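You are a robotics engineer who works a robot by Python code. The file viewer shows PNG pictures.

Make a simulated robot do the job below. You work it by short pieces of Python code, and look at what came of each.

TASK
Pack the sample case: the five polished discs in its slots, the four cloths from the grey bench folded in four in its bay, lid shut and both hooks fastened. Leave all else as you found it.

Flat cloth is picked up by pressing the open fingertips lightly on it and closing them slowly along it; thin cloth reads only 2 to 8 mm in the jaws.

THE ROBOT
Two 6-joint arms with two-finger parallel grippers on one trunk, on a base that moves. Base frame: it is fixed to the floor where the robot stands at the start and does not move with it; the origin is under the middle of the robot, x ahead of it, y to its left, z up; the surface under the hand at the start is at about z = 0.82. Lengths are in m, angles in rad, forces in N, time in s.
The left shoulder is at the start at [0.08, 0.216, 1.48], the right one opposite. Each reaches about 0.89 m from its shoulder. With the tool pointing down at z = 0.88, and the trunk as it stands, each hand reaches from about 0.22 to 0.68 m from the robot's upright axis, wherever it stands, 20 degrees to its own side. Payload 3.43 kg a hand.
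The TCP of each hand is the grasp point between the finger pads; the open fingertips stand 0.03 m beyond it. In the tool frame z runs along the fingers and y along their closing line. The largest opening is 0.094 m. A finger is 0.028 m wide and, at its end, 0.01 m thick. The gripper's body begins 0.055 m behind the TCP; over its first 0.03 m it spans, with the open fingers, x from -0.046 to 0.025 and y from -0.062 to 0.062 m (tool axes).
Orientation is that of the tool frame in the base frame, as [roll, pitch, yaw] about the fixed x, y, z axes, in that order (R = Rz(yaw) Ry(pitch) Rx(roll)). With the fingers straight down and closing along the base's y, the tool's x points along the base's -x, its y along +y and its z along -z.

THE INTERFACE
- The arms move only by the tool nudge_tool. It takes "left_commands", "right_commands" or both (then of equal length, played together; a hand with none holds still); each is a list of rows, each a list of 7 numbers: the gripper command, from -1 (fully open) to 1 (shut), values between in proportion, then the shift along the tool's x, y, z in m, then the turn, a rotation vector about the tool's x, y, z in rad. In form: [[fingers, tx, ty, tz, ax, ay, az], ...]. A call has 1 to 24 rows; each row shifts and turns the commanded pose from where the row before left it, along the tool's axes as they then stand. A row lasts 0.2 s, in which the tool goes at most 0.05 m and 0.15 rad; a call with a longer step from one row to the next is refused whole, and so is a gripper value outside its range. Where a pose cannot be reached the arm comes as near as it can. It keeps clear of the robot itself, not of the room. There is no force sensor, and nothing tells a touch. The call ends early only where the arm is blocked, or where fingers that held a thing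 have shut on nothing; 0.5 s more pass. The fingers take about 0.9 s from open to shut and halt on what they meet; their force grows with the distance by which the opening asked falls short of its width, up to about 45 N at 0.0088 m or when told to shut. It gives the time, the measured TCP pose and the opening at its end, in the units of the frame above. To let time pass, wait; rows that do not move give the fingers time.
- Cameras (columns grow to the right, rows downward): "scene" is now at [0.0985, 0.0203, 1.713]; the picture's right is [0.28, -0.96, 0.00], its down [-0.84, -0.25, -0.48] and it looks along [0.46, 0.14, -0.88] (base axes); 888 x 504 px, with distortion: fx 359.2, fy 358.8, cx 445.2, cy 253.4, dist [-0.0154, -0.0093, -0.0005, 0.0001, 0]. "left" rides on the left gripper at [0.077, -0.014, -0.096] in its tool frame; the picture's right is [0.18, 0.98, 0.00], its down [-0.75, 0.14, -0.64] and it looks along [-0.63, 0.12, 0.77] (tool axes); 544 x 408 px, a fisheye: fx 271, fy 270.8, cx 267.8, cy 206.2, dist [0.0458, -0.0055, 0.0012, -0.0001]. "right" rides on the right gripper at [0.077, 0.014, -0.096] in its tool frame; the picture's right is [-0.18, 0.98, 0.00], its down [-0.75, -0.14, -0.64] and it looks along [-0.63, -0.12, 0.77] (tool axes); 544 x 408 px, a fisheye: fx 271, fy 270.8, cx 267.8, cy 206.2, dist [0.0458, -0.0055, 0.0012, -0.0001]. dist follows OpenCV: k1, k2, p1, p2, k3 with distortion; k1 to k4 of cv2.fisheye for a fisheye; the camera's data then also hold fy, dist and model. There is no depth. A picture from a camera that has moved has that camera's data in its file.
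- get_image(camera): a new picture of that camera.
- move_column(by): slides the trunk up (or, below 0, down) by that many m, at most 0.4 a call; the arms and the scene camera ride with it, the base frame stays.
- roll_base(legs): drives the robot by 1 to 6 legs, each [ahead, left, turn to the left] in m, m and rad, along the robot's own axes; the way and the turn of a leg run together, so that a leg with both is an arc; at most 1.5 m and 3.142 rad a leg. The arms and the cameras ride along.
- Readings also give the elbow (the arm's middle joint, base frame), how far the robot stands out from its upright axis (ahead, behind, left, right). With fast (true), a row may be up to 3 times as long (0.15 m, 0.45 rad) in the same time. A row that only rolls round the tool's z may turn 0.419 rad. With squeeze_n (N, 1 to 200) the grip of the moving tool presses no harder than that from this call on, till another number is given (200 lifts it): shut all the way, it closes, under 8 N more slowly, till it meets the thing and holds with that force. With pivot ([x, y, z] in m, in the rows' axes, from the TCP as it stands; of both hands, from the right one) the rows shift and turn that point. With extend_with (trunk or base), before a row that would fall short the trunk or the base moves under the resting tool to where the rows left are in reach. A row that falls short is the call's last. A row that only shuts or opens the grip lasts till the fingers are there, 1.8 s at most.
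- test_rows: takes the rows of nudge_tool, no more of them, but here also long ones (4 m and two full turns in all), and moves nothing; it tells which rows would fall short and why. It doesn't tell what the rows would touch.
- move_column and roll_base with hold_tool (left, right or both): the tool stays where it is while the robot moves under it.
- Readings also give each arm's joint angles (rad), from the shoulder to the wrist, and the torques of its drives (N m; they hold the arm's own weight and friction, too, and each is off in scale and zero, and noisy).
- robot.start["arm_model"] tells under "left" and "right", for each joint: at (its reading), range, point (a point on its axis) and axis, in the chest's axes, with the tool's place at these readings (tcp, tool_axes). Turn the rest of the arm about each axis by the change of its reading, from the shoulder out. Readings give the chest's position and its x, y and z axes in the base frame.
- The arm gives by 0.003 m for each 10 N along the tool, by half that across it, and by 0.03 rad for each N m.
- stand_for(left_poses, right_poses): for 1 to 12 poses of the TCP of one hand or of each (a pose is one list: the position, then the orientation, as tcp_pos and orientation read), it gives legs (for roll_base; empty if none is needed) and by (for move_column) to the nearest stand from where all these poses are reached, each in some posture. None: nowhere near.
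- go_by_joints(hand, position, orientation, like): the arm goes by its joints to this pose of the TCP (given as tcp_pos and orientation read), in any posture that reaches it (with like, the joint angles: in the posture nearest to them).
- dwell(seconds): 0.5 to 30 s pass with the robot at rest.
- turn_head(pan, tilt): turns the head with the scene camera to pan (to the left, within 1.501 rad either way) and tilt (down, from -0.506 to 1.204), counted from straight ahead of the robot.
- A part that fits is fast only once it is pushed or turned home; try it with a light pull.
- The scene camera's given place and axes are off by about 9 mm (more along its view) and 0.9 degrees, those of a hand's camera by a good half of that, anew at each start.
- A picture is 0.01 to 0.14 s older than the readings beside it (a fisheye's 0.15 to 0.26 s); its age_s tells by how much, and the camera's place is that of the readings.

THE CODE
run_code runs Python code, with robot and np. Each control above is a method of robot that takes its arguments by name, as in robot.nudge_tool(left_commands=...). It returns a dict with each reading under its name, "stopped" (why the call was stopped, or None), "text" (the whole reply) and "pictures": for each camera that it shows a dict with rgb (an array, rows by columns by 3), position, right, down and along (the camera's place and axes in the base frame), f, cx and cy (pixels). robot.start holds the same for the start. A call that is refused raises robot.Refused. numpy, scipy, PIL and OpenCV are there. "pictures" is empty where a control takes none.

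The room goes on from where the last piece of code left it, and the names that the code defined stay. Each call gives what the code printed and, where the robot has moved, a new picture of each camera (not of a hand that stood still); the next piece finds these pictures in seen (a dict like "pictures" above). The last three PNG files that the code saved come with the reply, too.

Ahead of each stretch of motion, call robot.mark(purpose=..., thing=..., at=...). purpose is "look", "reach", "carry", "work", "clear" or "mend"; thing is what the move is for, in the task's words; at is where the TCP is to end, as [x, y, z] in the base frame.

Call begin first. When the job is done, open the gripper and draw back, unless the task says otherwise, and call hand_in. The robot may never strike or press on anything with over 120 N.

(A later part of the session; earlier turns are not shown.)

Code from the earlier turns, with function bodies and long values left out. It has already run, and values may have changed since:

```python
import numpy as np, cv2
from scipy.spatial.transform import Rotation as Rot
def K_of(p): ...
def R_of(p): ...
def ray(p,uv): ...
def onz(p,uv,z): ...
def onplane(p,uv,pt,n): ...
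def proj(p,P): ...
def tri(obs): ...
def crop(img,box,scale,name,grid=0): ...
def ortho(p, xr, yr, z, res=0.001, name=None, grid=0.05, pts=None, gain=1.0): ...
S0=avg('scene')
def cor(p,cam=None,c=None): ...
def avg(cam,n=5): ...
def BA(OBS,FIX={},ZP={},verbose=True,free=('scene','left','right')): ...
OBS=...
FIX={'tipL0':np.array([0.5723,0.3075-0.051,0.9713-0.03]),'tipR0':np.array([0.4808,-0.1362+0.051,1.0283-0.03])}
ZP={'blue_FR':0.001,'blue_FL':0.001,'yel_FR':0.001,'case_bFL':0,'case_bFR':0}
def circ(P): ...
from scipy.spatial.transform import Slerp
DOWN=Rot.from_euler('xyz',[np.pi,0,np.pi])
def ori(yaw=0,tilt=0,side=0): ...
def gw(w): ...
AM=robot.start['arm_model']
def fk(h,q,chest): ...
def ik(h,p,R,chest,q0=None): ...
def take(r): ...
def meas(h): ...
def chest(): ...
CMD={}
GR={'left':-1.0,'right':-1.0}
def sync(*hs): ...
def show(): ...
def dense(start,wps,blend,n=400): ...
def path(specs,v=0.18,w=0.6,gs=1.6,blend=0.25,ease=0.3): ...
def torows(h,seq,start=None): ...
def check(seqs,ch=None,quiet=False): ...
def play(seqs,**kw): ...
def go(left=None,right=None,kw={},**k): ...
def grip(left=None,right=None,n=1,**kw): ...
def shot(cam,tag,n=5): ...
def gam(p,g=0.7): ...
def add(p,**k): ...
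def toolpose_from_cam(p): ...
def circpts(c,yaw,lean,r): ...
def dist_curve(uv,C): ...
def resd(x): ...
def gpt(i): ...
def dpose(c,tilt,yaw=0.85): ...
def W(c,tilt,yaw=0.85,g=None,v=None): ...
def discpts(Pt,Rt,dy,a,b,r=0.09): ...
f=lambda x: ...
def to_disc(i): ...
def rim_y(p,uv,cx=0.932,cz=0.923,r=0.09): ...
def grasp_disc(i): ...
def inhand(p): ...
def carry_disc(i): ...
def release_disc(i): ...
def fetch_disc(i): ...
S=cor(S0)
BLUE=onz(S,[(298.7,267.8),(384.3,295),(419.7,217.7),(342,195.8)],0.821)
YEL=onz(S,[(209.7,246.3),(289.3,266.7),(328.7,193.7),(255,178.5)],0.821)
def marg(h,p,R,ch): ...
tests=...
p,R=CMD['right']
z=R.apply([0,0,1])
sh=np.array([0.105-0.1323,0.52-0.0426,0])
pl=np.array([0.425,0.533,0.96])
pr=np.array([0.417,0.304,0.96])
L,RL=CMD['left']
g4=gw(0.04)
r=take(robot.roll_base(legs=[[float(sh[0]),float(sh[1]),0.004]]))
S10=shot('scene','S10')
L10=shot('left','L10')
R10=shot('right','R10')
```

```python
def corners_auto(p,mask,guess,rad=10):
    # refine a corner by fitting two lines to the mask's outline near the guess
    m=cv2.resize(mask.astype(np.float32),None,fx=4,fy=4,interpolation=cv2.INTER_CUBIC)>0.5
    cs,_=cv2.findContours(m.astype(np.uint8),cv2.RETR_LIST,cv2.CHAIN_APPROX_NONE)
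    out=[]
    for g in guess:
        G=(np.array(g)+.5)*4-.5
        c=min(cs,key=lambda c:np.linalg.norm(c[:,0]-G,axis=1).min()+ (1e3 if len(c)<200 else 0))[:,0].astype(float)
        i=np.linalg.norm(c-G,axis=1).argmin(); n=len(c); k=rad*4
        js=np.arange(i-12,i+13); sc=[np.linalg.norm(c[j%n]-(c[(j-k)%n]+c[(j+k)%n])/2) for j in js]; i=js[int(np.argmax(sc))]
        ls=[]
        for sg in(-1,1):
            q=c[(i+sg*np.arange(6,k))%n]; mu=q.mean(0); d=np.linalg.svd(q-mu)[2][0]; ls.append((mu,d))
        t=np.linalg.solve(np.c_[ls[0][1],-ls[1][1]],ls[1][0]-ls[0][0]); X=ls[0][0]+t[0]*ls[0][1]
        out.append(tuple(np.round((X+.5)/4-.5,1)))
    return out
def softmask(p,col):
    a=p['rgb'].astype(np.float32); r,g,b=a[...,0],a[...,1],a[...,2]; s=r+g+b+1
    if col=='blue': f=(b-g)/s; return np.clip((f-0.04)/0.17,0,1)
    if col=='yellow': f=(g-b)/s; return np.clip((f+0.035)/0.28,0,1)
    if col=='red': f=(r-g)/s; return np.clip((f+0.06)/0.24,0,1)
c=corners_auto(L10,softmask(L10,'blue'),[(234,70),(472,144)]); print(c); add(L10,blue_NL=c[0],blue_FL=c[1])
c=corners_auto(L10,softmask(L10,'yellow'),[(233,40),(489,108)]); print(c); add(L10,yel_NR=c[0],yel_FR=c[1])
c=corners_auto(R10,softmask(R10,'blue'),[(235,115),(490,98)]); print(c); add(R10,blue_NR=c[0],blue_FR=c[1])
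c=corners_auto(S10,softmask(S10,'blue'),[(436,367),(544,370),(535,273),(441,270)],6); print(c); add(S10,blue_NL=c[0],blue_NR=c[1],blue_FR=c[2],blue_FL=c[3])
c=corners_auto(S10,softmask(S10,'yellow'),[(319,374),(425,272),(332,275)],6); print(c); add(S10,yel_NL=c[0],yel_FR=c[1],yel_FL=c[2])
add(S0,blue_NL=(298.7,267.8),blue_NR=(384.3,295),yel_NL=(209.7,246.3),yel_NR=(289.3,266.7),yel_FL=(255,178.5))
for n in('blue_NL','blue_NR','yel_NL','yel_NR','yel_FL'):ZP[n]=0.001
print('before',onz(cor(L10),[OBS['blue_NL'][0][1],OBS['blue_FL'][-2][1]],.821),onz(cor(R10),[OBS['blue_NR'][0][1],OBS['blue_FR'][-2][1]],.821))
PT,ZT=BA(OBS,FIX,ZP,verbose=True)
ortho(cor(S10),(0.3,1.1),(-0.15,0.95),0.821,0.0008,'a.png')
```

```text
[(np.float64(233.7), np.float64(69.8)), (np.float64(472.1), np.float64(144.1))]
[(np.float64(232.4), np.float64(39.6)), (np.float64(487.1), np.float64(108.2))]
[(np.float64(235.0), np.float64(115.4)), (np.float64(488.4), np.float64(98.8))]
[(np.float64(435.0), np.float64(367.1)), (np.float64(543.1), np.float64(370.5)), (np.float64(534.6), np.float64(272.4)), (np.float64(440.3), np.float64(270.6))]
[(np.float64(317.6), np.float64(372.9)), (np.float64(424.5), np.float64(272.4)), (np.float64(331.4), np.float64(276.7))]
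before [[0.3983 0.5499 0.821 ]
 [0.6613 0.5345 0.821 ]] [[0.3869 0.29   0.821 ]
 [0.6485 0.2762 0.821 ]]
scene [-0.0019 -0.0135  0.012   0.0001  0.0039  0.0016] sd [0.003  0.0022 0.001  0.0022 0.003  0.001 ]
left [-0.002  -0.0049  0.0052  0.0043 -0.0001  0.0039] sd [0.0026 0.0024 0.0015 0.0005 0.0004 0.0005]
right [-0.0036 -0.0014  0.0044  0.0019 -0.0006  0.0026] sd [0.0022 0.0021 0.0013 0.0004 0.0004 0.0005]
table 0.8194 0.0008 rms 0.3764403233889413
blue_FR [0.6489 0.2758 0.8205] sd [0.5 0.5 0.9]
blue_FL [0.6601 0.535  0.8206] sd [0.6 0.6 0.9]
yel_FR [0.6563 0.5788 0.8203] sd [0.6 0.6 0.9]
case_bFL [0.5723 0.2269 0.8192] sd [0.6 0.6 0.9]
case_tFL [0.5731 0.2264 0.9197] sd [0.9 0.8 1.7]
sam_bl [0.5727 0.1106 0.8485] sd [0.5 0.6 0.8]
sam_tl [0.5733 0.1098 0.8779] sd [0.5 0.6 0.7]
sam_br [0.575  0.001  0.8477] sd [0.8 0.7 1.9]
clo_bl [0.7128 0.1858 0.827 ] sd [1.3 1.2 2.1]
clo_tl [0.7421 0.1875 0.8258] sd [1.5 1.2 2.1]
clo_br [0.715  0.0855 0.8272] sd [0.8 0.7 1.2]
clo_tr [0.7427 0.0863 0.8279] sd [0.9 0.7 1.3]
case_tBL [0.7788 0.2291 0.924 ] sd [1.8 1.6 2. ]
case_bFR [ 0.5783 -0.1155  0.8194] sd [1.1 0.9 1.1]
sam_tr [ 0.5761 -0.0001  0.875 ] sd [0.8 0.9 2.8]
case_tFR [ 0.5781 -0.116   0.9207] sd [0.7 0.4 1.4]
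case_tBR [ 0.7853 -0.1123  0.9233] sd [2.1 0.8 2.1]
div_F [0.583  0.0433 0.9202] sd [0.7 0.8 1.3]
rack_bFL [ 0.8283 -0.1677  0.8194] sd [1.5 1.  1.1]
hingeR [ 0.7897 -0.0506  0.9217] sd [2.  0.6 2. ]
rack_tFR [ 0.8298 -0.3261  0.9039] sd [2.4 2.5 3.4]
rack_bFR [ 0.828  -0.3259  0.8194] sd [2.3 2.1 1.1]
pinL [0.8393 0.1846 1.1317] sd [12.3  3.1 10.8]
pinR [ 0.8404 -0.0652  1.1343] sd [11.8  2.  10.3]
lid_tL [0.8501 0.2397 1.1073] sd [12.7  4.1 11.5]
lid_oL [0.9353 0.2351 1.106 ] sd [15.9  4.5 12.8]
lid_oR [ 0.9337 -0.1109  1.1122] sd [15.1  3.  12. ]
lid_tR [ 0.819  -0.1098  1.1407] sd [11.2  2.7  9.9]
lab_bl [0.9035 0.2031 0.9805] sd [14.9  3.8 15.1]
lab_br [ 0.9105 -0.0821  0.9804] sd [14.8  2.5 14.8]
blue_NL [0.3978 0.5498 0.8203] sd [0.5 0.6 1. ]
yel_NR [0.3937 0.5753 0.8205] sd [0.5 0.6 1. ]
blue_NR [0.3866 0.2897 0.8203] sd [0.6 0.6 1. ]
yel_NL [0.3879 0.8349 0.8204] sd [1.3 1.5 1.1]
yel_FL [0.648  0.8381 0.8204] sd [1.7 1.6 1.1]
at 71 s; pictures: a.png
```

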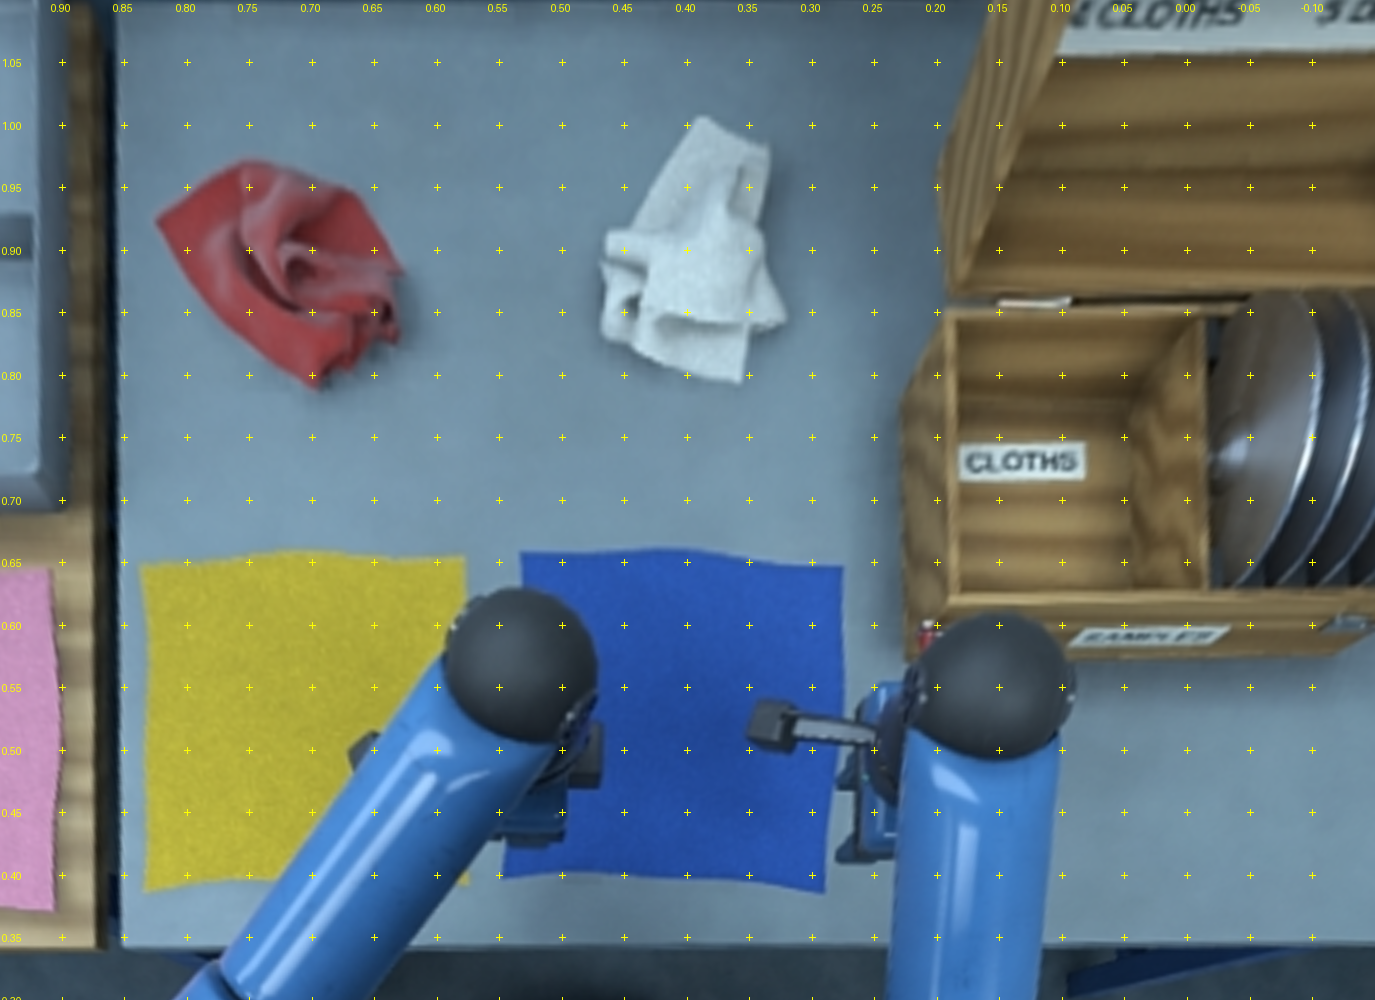

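```python
def unit(v): v=np.array(v,float); return v/np.linalg.norm(v)
def flat(v): v=np.array(v,float).copy(); v[2]=0; return v
def at(p,z): return np.array([p[0],p[1],z])
NL,NR,FL,FR=[PT['blue_'+k] for k in('NL','NR','FL','FR')]
u=unit(flat(FL+FR-NL-NR)); v=np.array([-u[1],u[0],0]); yawc=np.degrees(np.arctan2(u[1],u[0])); print(yawc)
Rg=ori(-90+yawc); ZP_=0.8485
gl=NL+u*0.028-v*0.019; gr=NR+u*0.029+v*0.018
robot.mark(purpose='reach',thing='blue cloth, near corners',at=list(at(gl,ZP_)))
go(left=[(at(gl,0.885),Rg,None,0.15),(at(gl,0.858),Rg,None,0.08),(at(gl,ZP_),Rg,None,0.03)],right=[(at(gr,0.885),Rg,None,0.15),(at(gr,0.858),Rg,None,0.08),(at(gr,ZP_),Rg,None,0.03)])
show()
L11=shot('left','L11');R11=shot('right','R11')
```

```text
-3.1382313883801656
left tcp [0.4253 0.5294 0.8517] err mm [0.6 0.1 3.2] rot [-0.003 -0.001  0.002] w 0.04 q [-0.684, -0.115, 0.0, 1.613, 0.002, -1.496, -0.929] tq [0.6, 5.38, 0.27, 4.19, 0.11, 0.49, -0.13]
right tcp [0.417  0.3059 0.8516] err mm [ 0.5 -0.2  3.1] rot [ 0.002 -0.002  0.002] w 0.04 q [-0.047, -0.319, 0.0, 1.789, 0.002, -1.47, 1.658] tq [-0.59, 0.2, 0.91, 3.73, 0.21, -0.11, 0.16]
clock 72.5 base [0.108, 0.512, -0.008] chest [0.1049, 0.5137, 1.4806] stopped None
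at 73 s; pictures: scene, right, left
```

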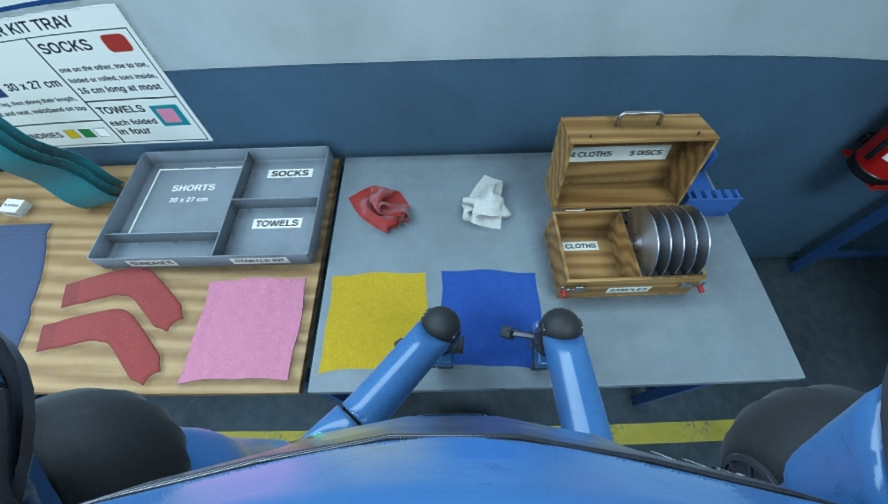

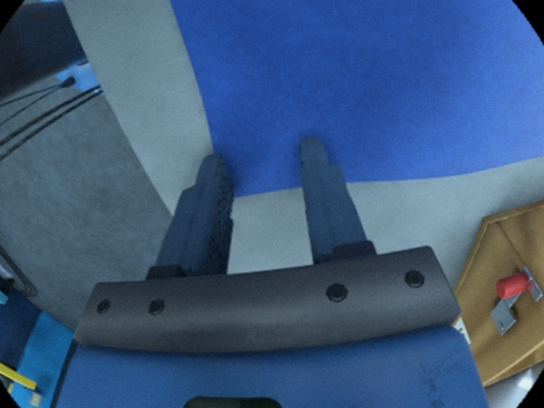

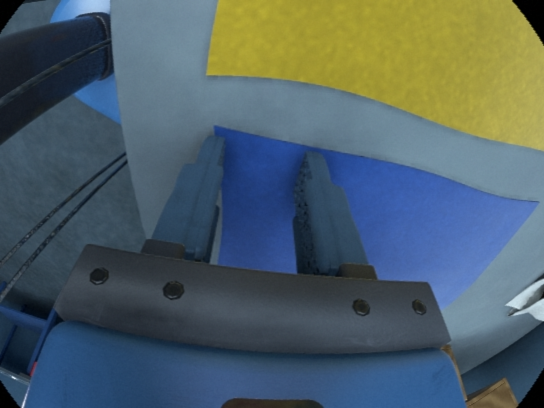

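```python
def pinch(hs,d,zc,n=7,frac=1.0,w_end=0.0):
    """close slowly; d[h]: unit direction in which the inner finger stays put"""
    s={}
    for h in hs:
        p,R=CMD[h]; w0=(1-GR[h])*0.047; seq=[]
        for i in range(1,n+1):
            w=w0+(w_end-w0)*i/n; sh=(w0-max(w,0.003))/2*frac
            seq.append((at(p+d[h]*sh,zc),R,gw(w)))
        seq.append((seq[-1][0],R,gw(w_end))); s[h]=seq
    return play(s)
robot.mark(purpose='reach',thing='blue cloth, near corners',at=list(at(gl+u*0.0185,0.85)))
pinch(['left','right'],{'left':u,'right':u},0.8497)
show()
L12=shot('left','L12');R12=shot('right','R12')
crop(gam(L12),(130,60,400,300),4,'a.png',grid=20)
crop(gam(R12),(130,60,400,300),4,'b.png',grid=20)
```

```text
left tcp [0.4429 0.5277 0.8518] err mm [-0.3 -0.6  2.1] rot [-0.002 -0.006 -0.001] w 0.0027 q [-0.656, -0.077, 0.0, 1.576, -0.002, -1.494, -0.958] tq [0.06, 5.81, 0.05, 5.5, 0.06, 0.2, -0.06]
right tcp [0.4341 0.3053 0.8516] err mm [-0.9  0.2  1.9] rot [-0.002 -0.001  0.002] w 0.0027 q [-0.045, -0.272, 0.0, 1.754, -0.002, -1.482, 1.658] tq [-0.15, 3.06, 1.13, 4.47, 0.04, 0.2, 0.11]
clock 74.6 base [0.108, 0.512, -0.008] chest [0.1048, 0.5135, 1.4803] stopped None
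at 75 s; pictures: scene, right, left, a.png, b.png
```

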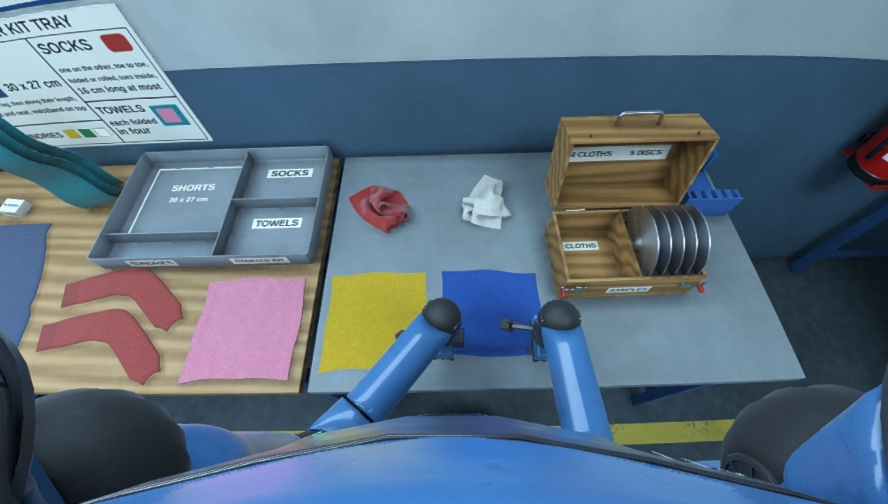

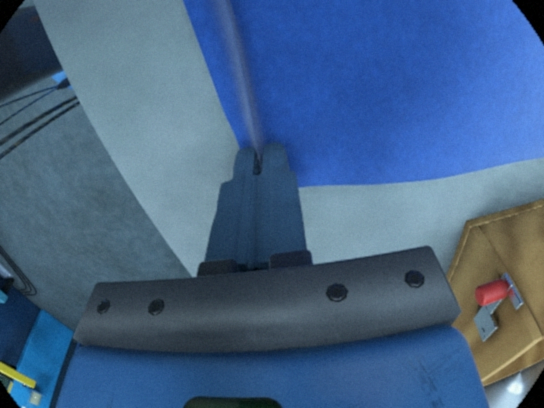

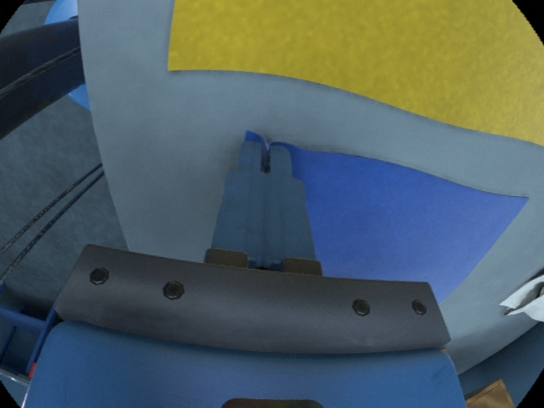

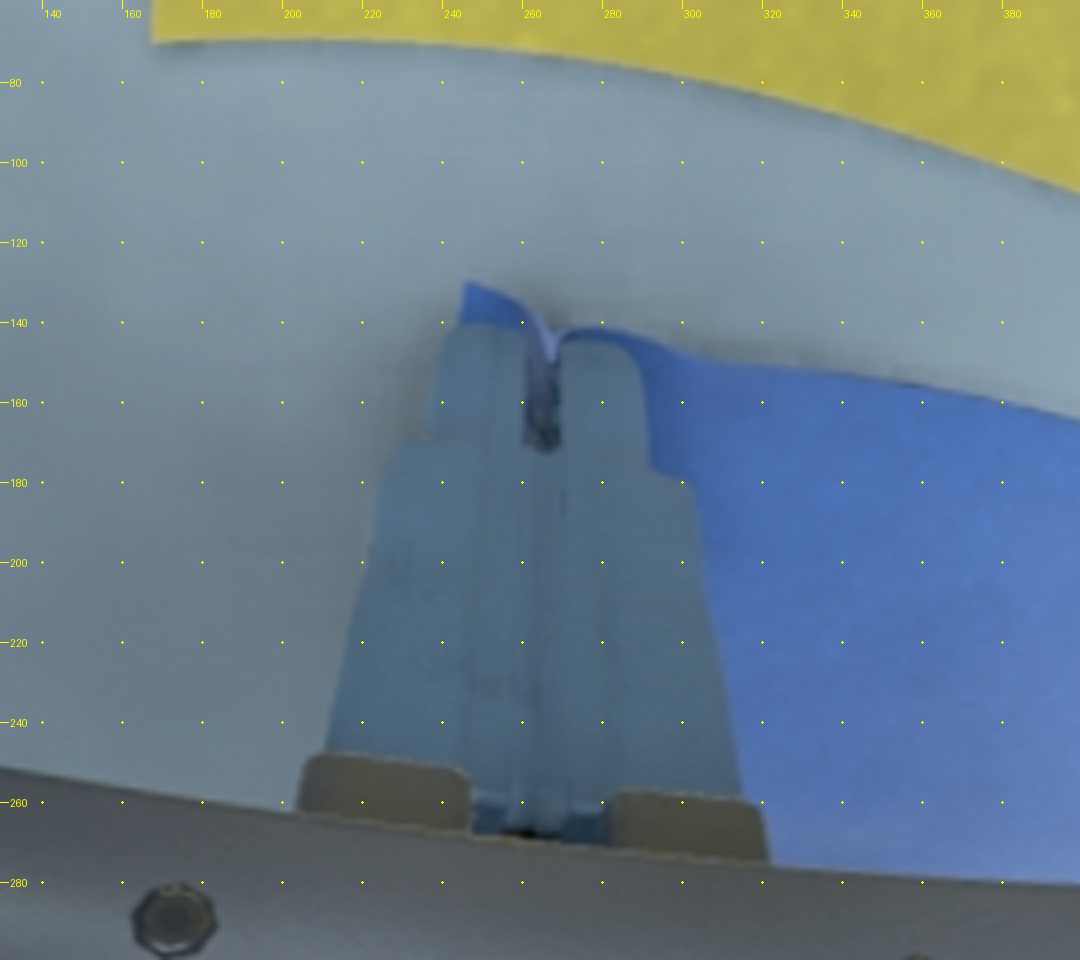

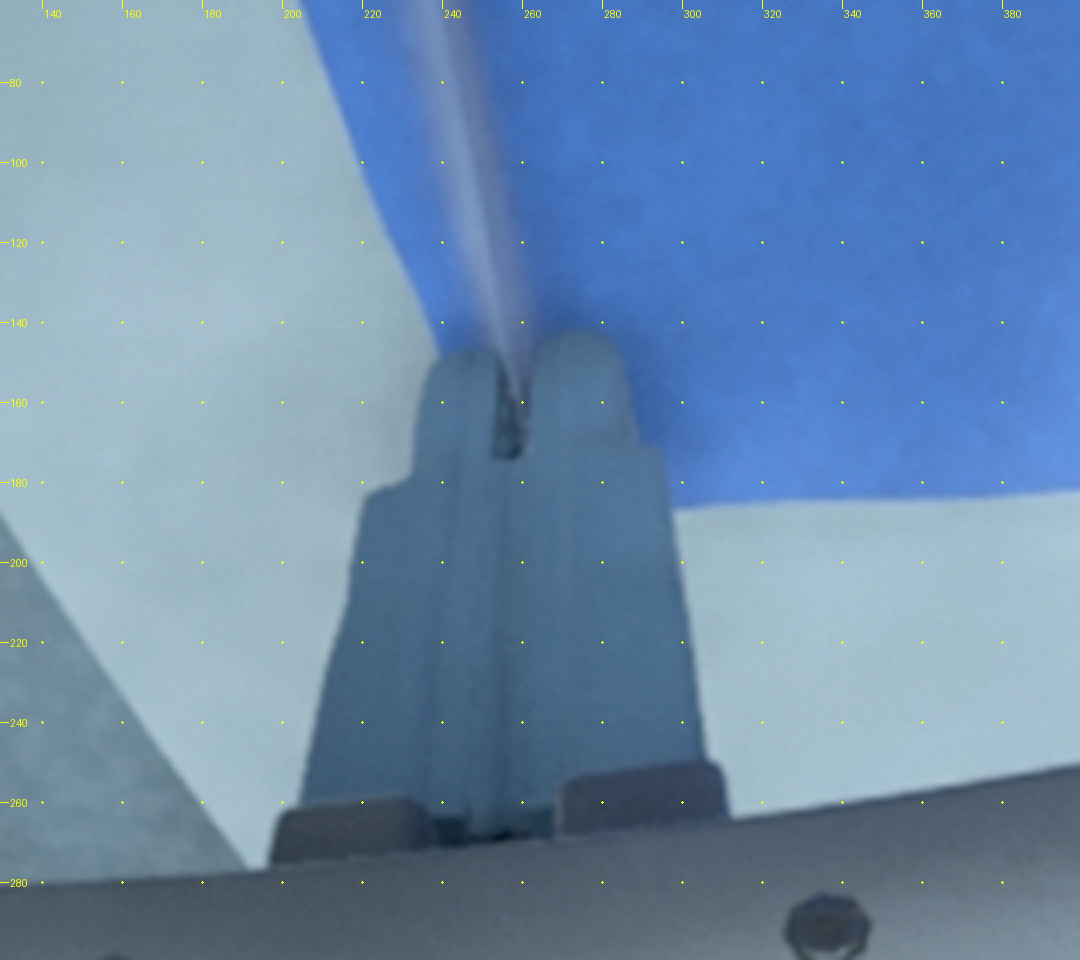

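```python
def arc(p0,p1,hend,hmax=None,z0=0.8515,v=0.11,R0=None,R1=None):
    p0=flat(p0);p1=flat(p1);r=np.linalg.norm(p1-p0)/2; hmax=hmax or r*0.88; w=[]
    for a in np.radians([20,45,70,95,120,145,165]):
        f=(1-np.cos(a))/2; h=max(hmax*np.sin(a),hend if a>np.pi/2 else 0)
        R=None if R0 is None else Slerp([0,1],Rot.concatenate([R0,R1]))(f)
        w.append((at(p0+(p1-p0)*f,z0+h),R,None,v))
    w.append((at(p1,z0+hend),R1,None,v*0.6))
    return w
el=FL-u*0.049-v*0.019; er=FR-u*0.049+v*0.018
robot.mark(purpose='work',thing='blue cloth, first fold',at=list(at(el,0.8695)))
go(left=arc(CMD['left'][0],el,0.018),right=arc(CMD['right'][0],er,0.018))
show()
L13=shot('left','L13');R13=shot('right','R13');S13=shot('scene','S13')
crop(gam(L13),(100,40,444,300),3.5,'a.png',grid=20)
crop(gam(R13),(100,40,444,300),3.5,'b.png',grid=20)
crop(gam(S13),(400,240,600,380),6,'c.png',grid=20)
```

```text
left tcp [0.6105 0.519  0.8693] err mm [ 0.4  0.3 -0.2] rot [-0.002 -0.003 -0.001] w 0.0027 q [-0.449, 0.353, 0.0, 1.086, 0.0, -1.433, -1.166] tq [0.18, 16.22, 0.25, 7.45, -0.09, -0.02, -0.01]
right tcp [0.6009 0.296  0.8699] err mm [-0.  -0.4  0.4] rot [-0.002  0.001  0.002] w 0.0027 q [-0.01, 0.183, 0.0, 1.328, -0.002, -1.511, 1.623] tq [0.17, 11.55, 0.91, 5.73, -0.03, -0.12, 0.06]
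clock 77.5 base [0.108, 0.512, -0.008] chest [0.1062, 0.5132, 1.4803] stopped None
at 77 s; pictures: scene, right, left, a.png, b.png, c.png
```

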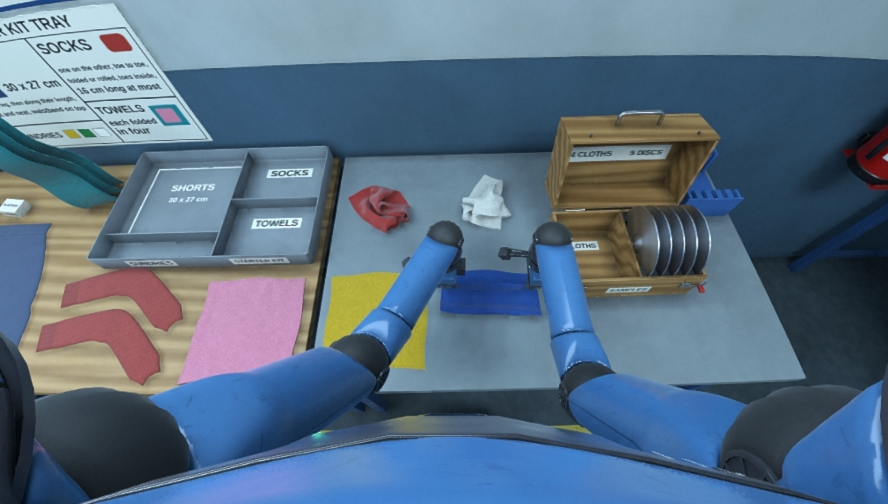

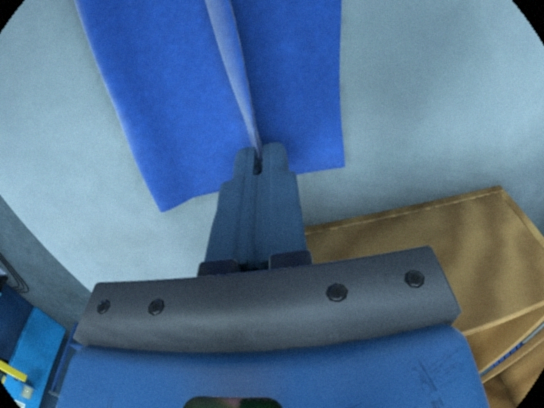

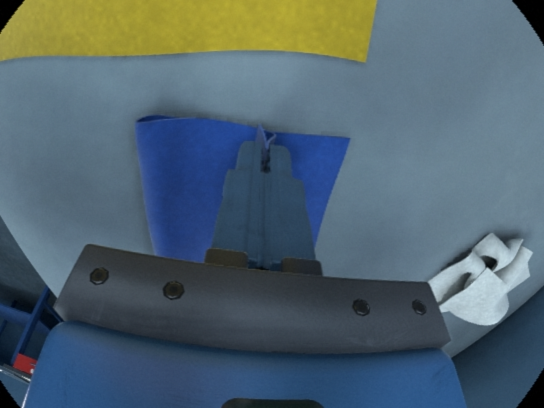

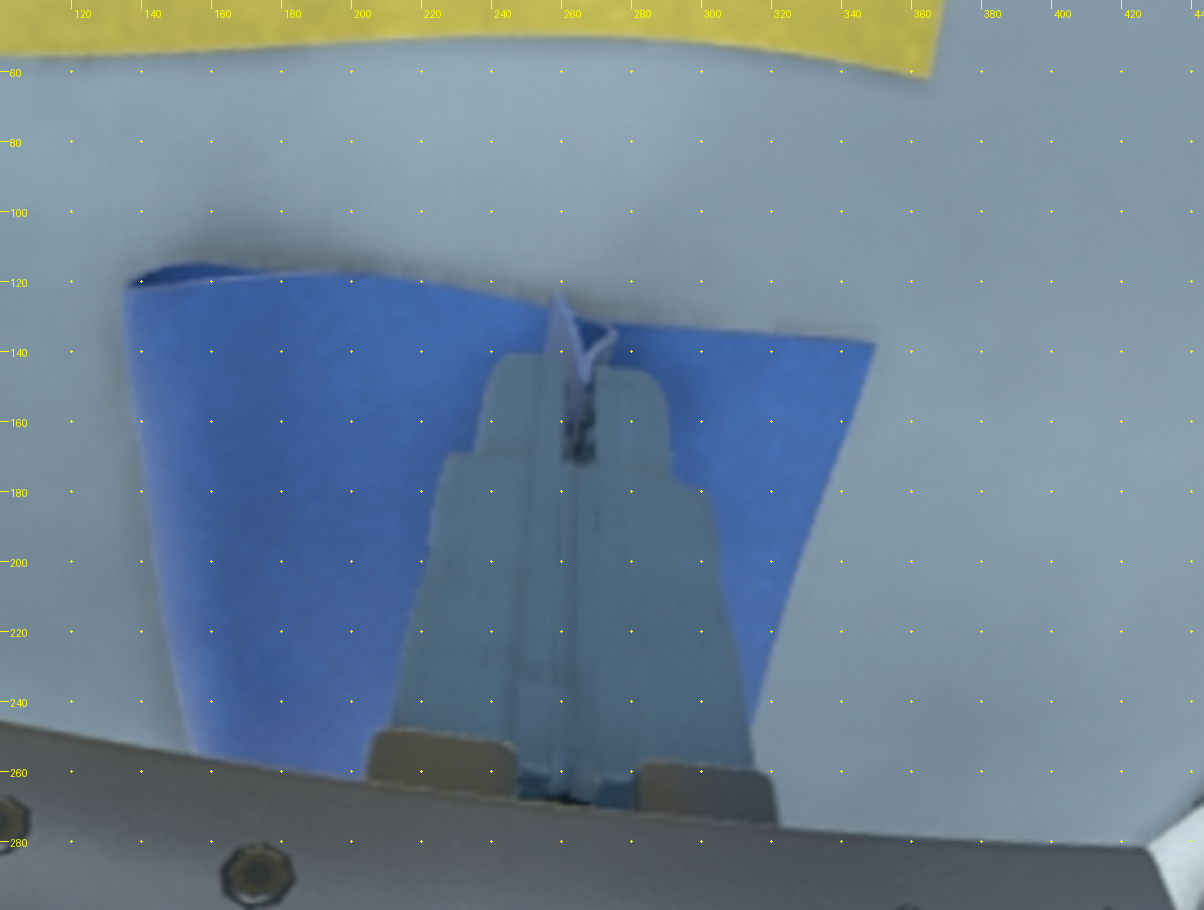

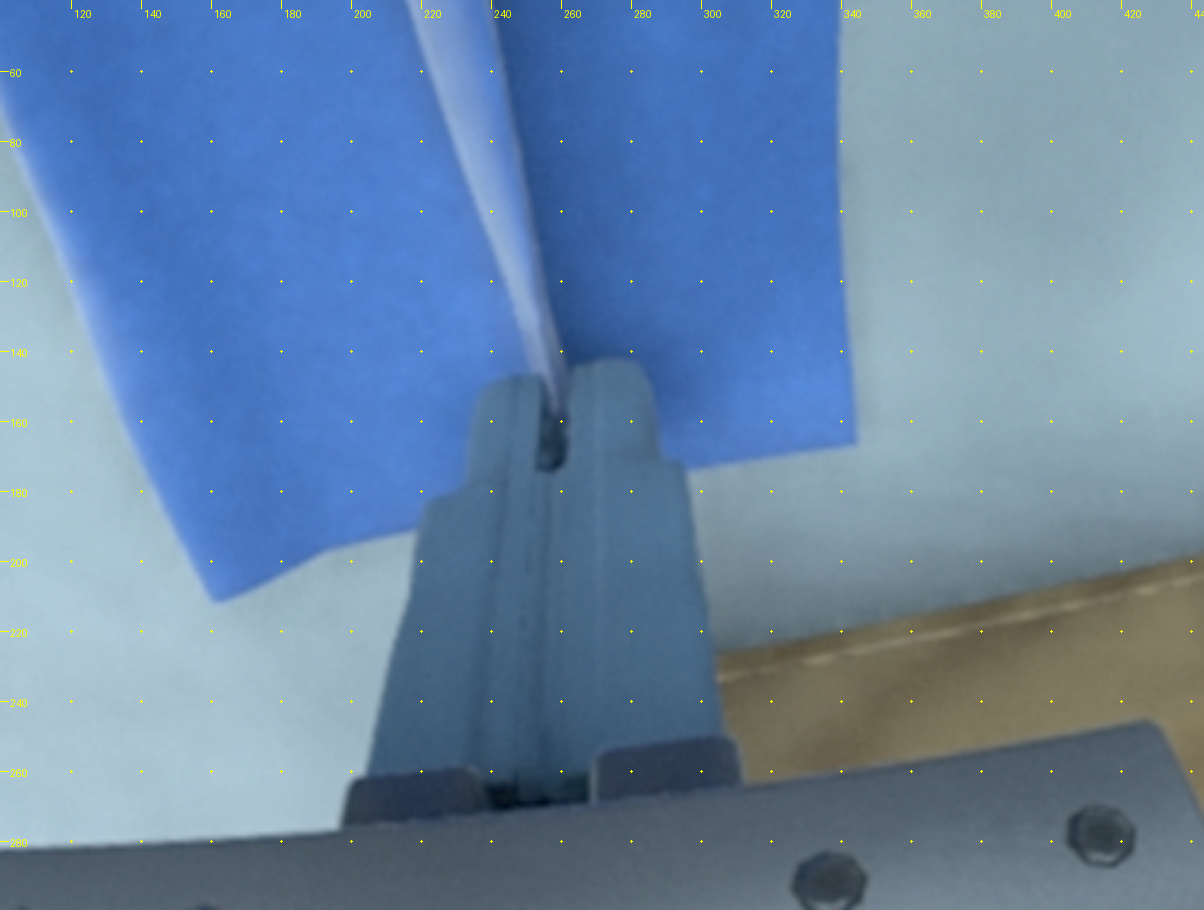

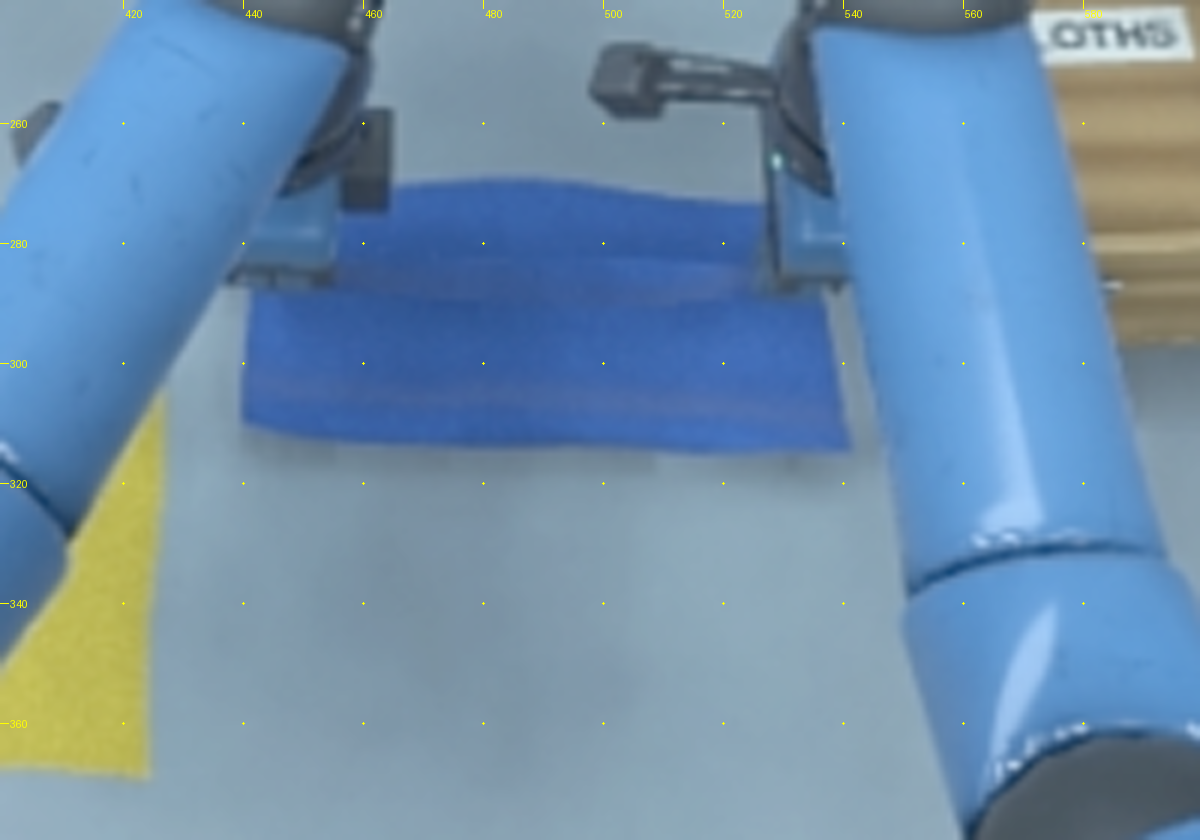

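```python
print('left: crease',onz(cor(L13),[(135,121)],0.828),'far',onz(cor(L13),[(349.5,137.5)],0.821))
print('right: crease',onz(cor(R13),[(161,211)],0.828),'far',onz(cor(R13),[(344.5,166)],0.821))
print('scene',onz(cor(S13),[(440,309),(490,314),(541,314.5)],0.826))
P,R=toolpose_from_cam(L13)
print([np.round(proj(cor(L13),P+R.apply([x,0,z])),0) for x,z in((0.019,0.03),(0.019,0.04),(0.019,0.02),(0.014,0.02),(0.014,0.01))])
```

```text
left: crease [[0.5371 0.5347 0.828 ]] far [[0.6601 0.534  0.821 ]]
right: crease [[0.5202 0.2738 0.828 ]] far [[0.6465 0.2749 0.821 ]]
scene [[0.5441 0.5368 0.826 ]
 [0.5278 0.4076 0.826 ]
 [0.5237 0.2765 0.826 ]]
[array([[267., 135.]]), array([[267., 127.]]), array([[267., 144.]]), array([[265., 153.]]), array([[265., 164.]])]
at 77 s; pictures: none, as the robot has not moved
```

```python
pl,Rl=CMD['left'];pr,Rr=CMD['right']
robot.mark(purpose='clear',thing='blue cloth',at=list(pl+u*0.03+[0,0,0.07]))
def rel(p,R,d,w=0.045):
    return [(p-d*0.002,R,gw(0.015)),(p+d*0.004,R,gw(0.03)),(p+d*0.014+[0,0,0.002],R,gw(w)),(p+d*0.028+[0,0,0.006],R,gw(w)),(p+d*0.036+[0,0,0.025],R,gw(w)),(p+d*0.036+[0,0,0.055],R,gw(w)),(p+d*0.03+[0,0,0.08],R,gw(w))]
s={'left':rel(pl,Rl,u),'right':rel(pr,Rr,u)}; check(s); play(s); show()
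L14=shot('left','L14');R14=shot('right','R14');S14=shot('scene','S14')
crop(gam(S14),(400,240,600,380),6,'c.png',grid=20)
```

```text
left rows 7 ik err 0.0000 margin 0.35 joint 5 at [0.64  0.517 0.95 ] elbow z min 1.153 max step 0.13 q end [-0.43  0.41  0.    1.24  0.   -1.66 -1.19]
right rows 7 ik err 0.0000 margin 0.27 joint 5 at [0.631 0.295 0.95 ] elbow z min 1.130 max step 0.11 q end [-0.    0.26  0.    1.48 -0.   -1.73  1.62]
left tcp [0.641  0.5169 0.9495] err mm [ 0.9 -0.1  0. ] rot [-0.002 -0.005 -0.001] w 0.0451 q [-0.426, 0.41, 0.0, 1.253, 0.0, -1.658, -1.19] tq [0.08, 17.36, 0.24, 7.22, 0.01, 0.1, -0.07]
right tcp [0.6311 0.295  0.9492] err mm [ 0.2  0.2 -0.3] rot [-0.002  0.001  0.002] w 0.0451 q [-0.009, 0.257, 0.0, 1.478, -0.002, -1.735, 1.62] tq [-0.24, 14.02, 0.68, 5.35, 0.02, -0.13, 0.09]
clock 79.5 base [0.108, 0.512, -0.008] chest [0.1069, 0.5131, 1.4803] stopped None
at 80 s; pictures: scene, right, left, c.png
```

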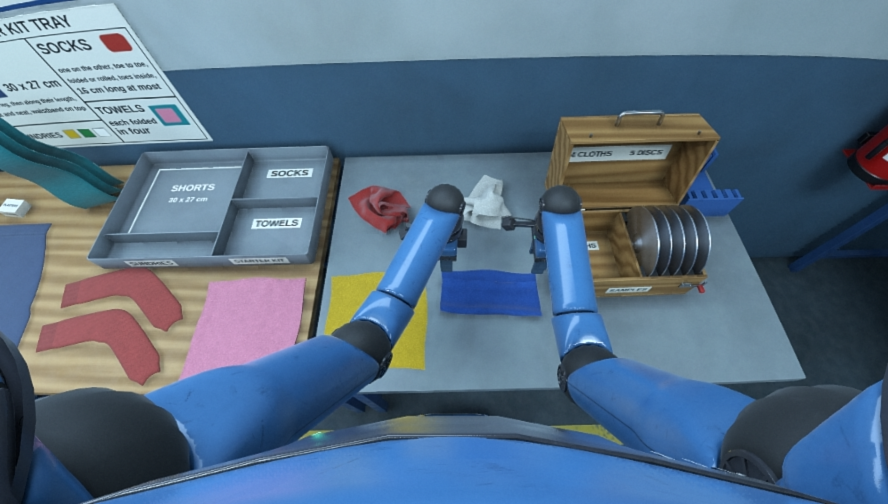

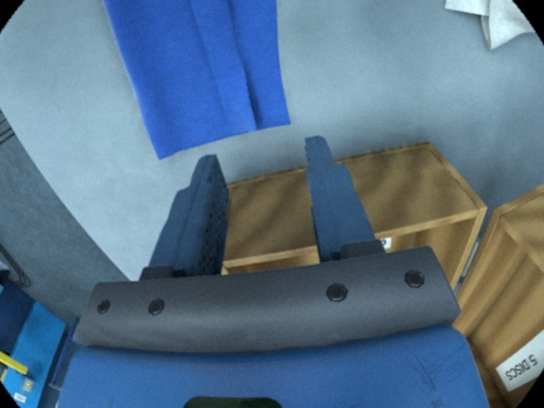

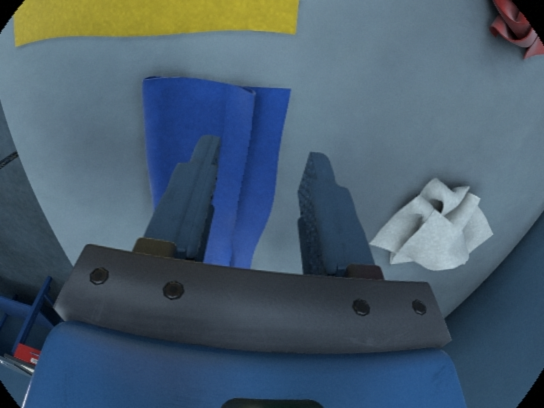

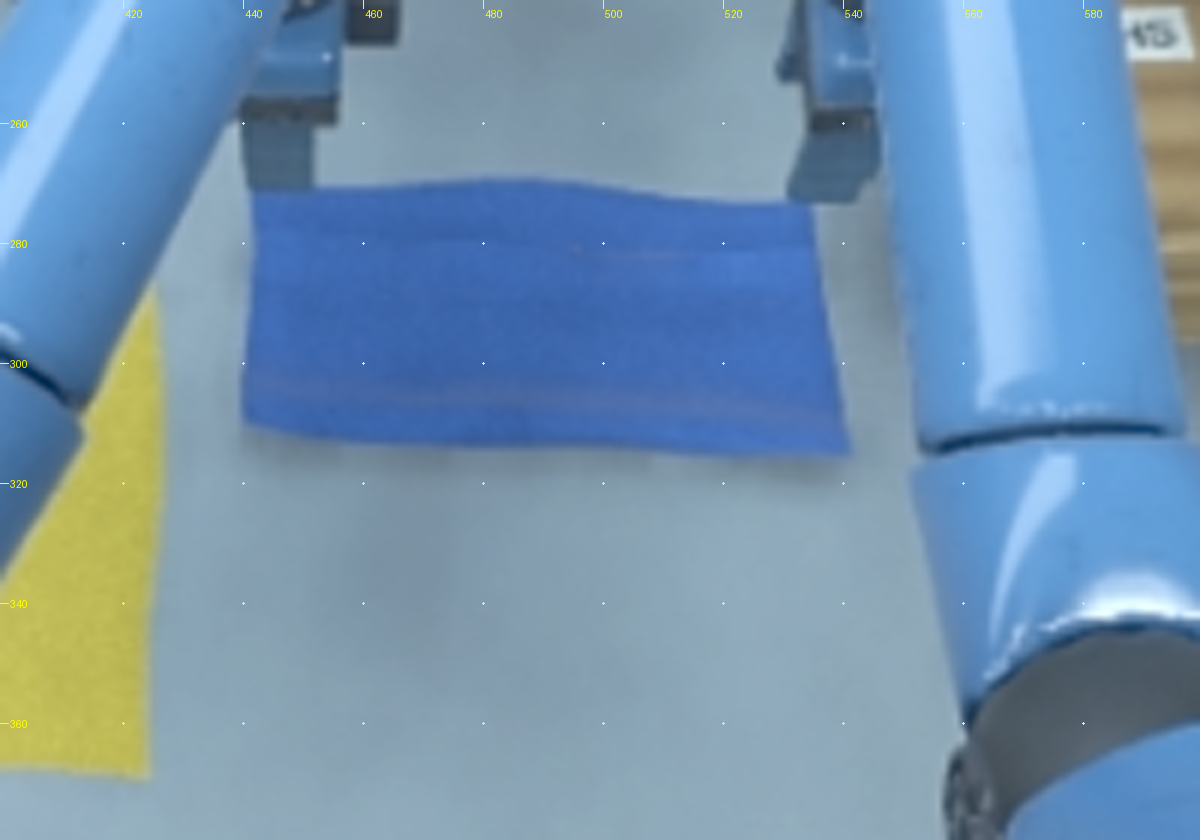

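```python
def enh(p,box,scale,name,grid=0,chan=None):
    x0,y0,x1,y1=box; a=p['rgb'].astype(float)
    g=a.mean(2) if chan is None else a[...,chan]
    c=g[y0:y1,x0:x1]; lo,hi=np.percentile(c,[0.5,99.5]); g=np.clip((g-lo)/(hi-lo),0,1)
    crop((np.dstack([g]*3)*255).astype(np.uint8),box,scale,name,grid)
L14=shot('left','L14',15);R14=shot('right','R14',15)
enh(L14,(130,60,310,280),6,'a.png',10,2)
enh(R14,(90,0,310,180),6,'b.png',10,2)
```

```text
at 80 s; pictures: a.png, b.png
```

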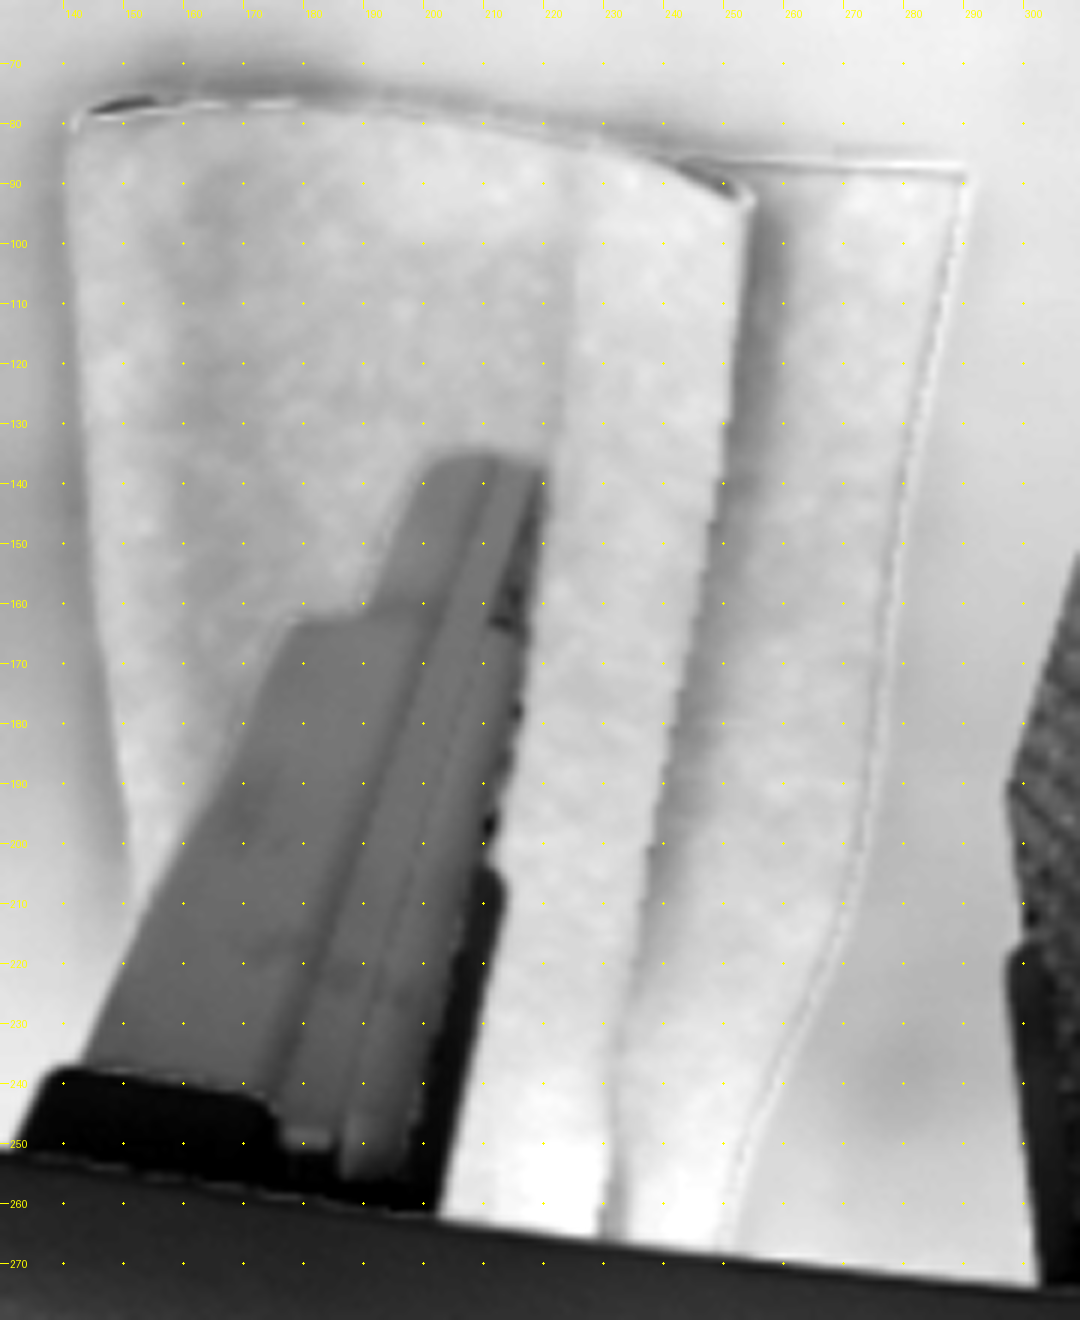

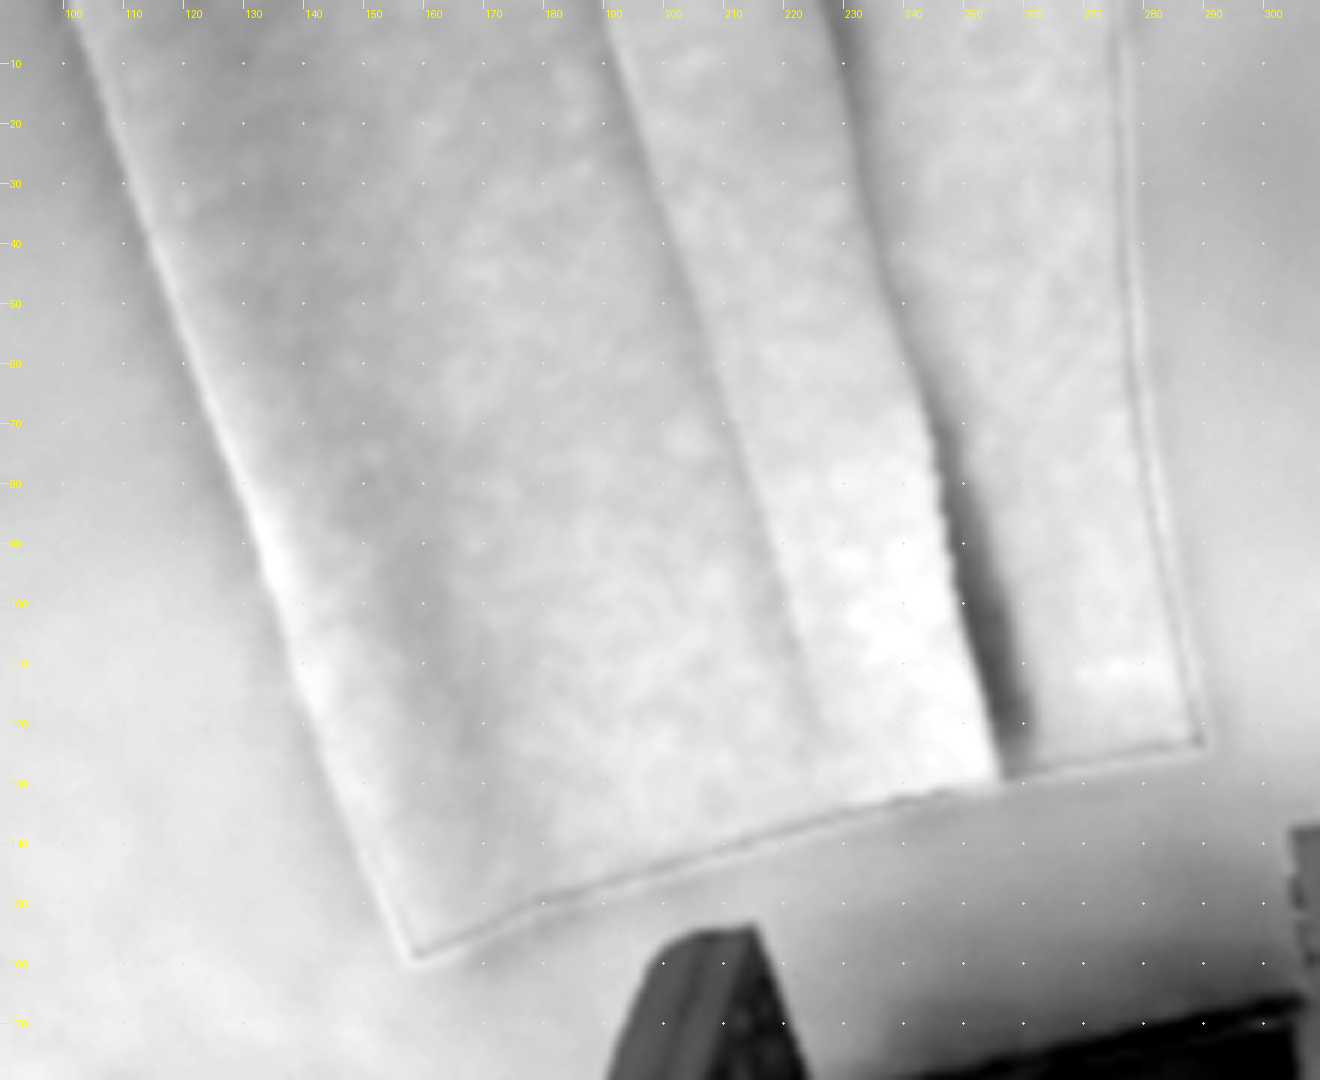

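```python
q=cor(L14);print('free edge',onz(q,[(224,95),(222,150),(212,200),(203,255)],0.826));print('hem crease',onz(q,[(255,93),(246,160),(237,200),(230,250)],0.826))
print('far',onz(q,[(291,88),(277,170),(270,210),(251,260)],0.821)); print('crease1',onz(q,[(141,80),(147,170)],0.824))
q=cor(R14);print('free edge',onz(q,[(225,120),(205,45),(190,2)],0.826));print('hem crease',onz(q,[(256,129),(237,45),(226,2)],0.826))
print('far',onz(q,[(290,123),(277,40)],0.821)); print('crease1',onz(q,[(158,160),(130,80),(102,2)],0.824))
```

```text
free edge [[0.6079 0.5239 0.826 ]
 [0.6082 0.4721 0.826 ]
 [0.599  0.4122 0.826 ]
 [0.5857 0.3201 0.826 ]]
hem crease [[0.6328 0.528  0.826 ]
 [0.6308 0.4638 0.826 ]
 [0.6251 0.4153 0.826 ]
 [0.62   0.3351 0.826 ]]
far [[0.6615 0.5345 0.821 ]
 [0.6614 0.4532 0.821 ]
 [0.6612 0.4015 0.821 ]
 [0.6476 0.3125 0.821 ]]
crease1 [[0.5359 0.5334 0.824 ]
 [0.5314 0.4419 0.824 ]]
free edge [[0.5949 0.2941 0.826 ]
 [0.5994 0.3588 0.826 ]
 [0.599  0.3941 0.826 ]]
hem crease [[0.6182 0.2792 0.826 ]
 [0.6227 0.3516 0.826 ]
 [0.6241 0.3854 0.826 ]]
far [[0.6477 0.2756 0.821 ]
 [0.6527 0.3472 0.821 ]]
crease1 [[0.5176 0.2733 0.824 ]
 [0.5276 0.3537 0.824 ]
 [0.5313 0.4245 0.824 ]]
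at 80 s; pictures: none, as the robot has not moved
```

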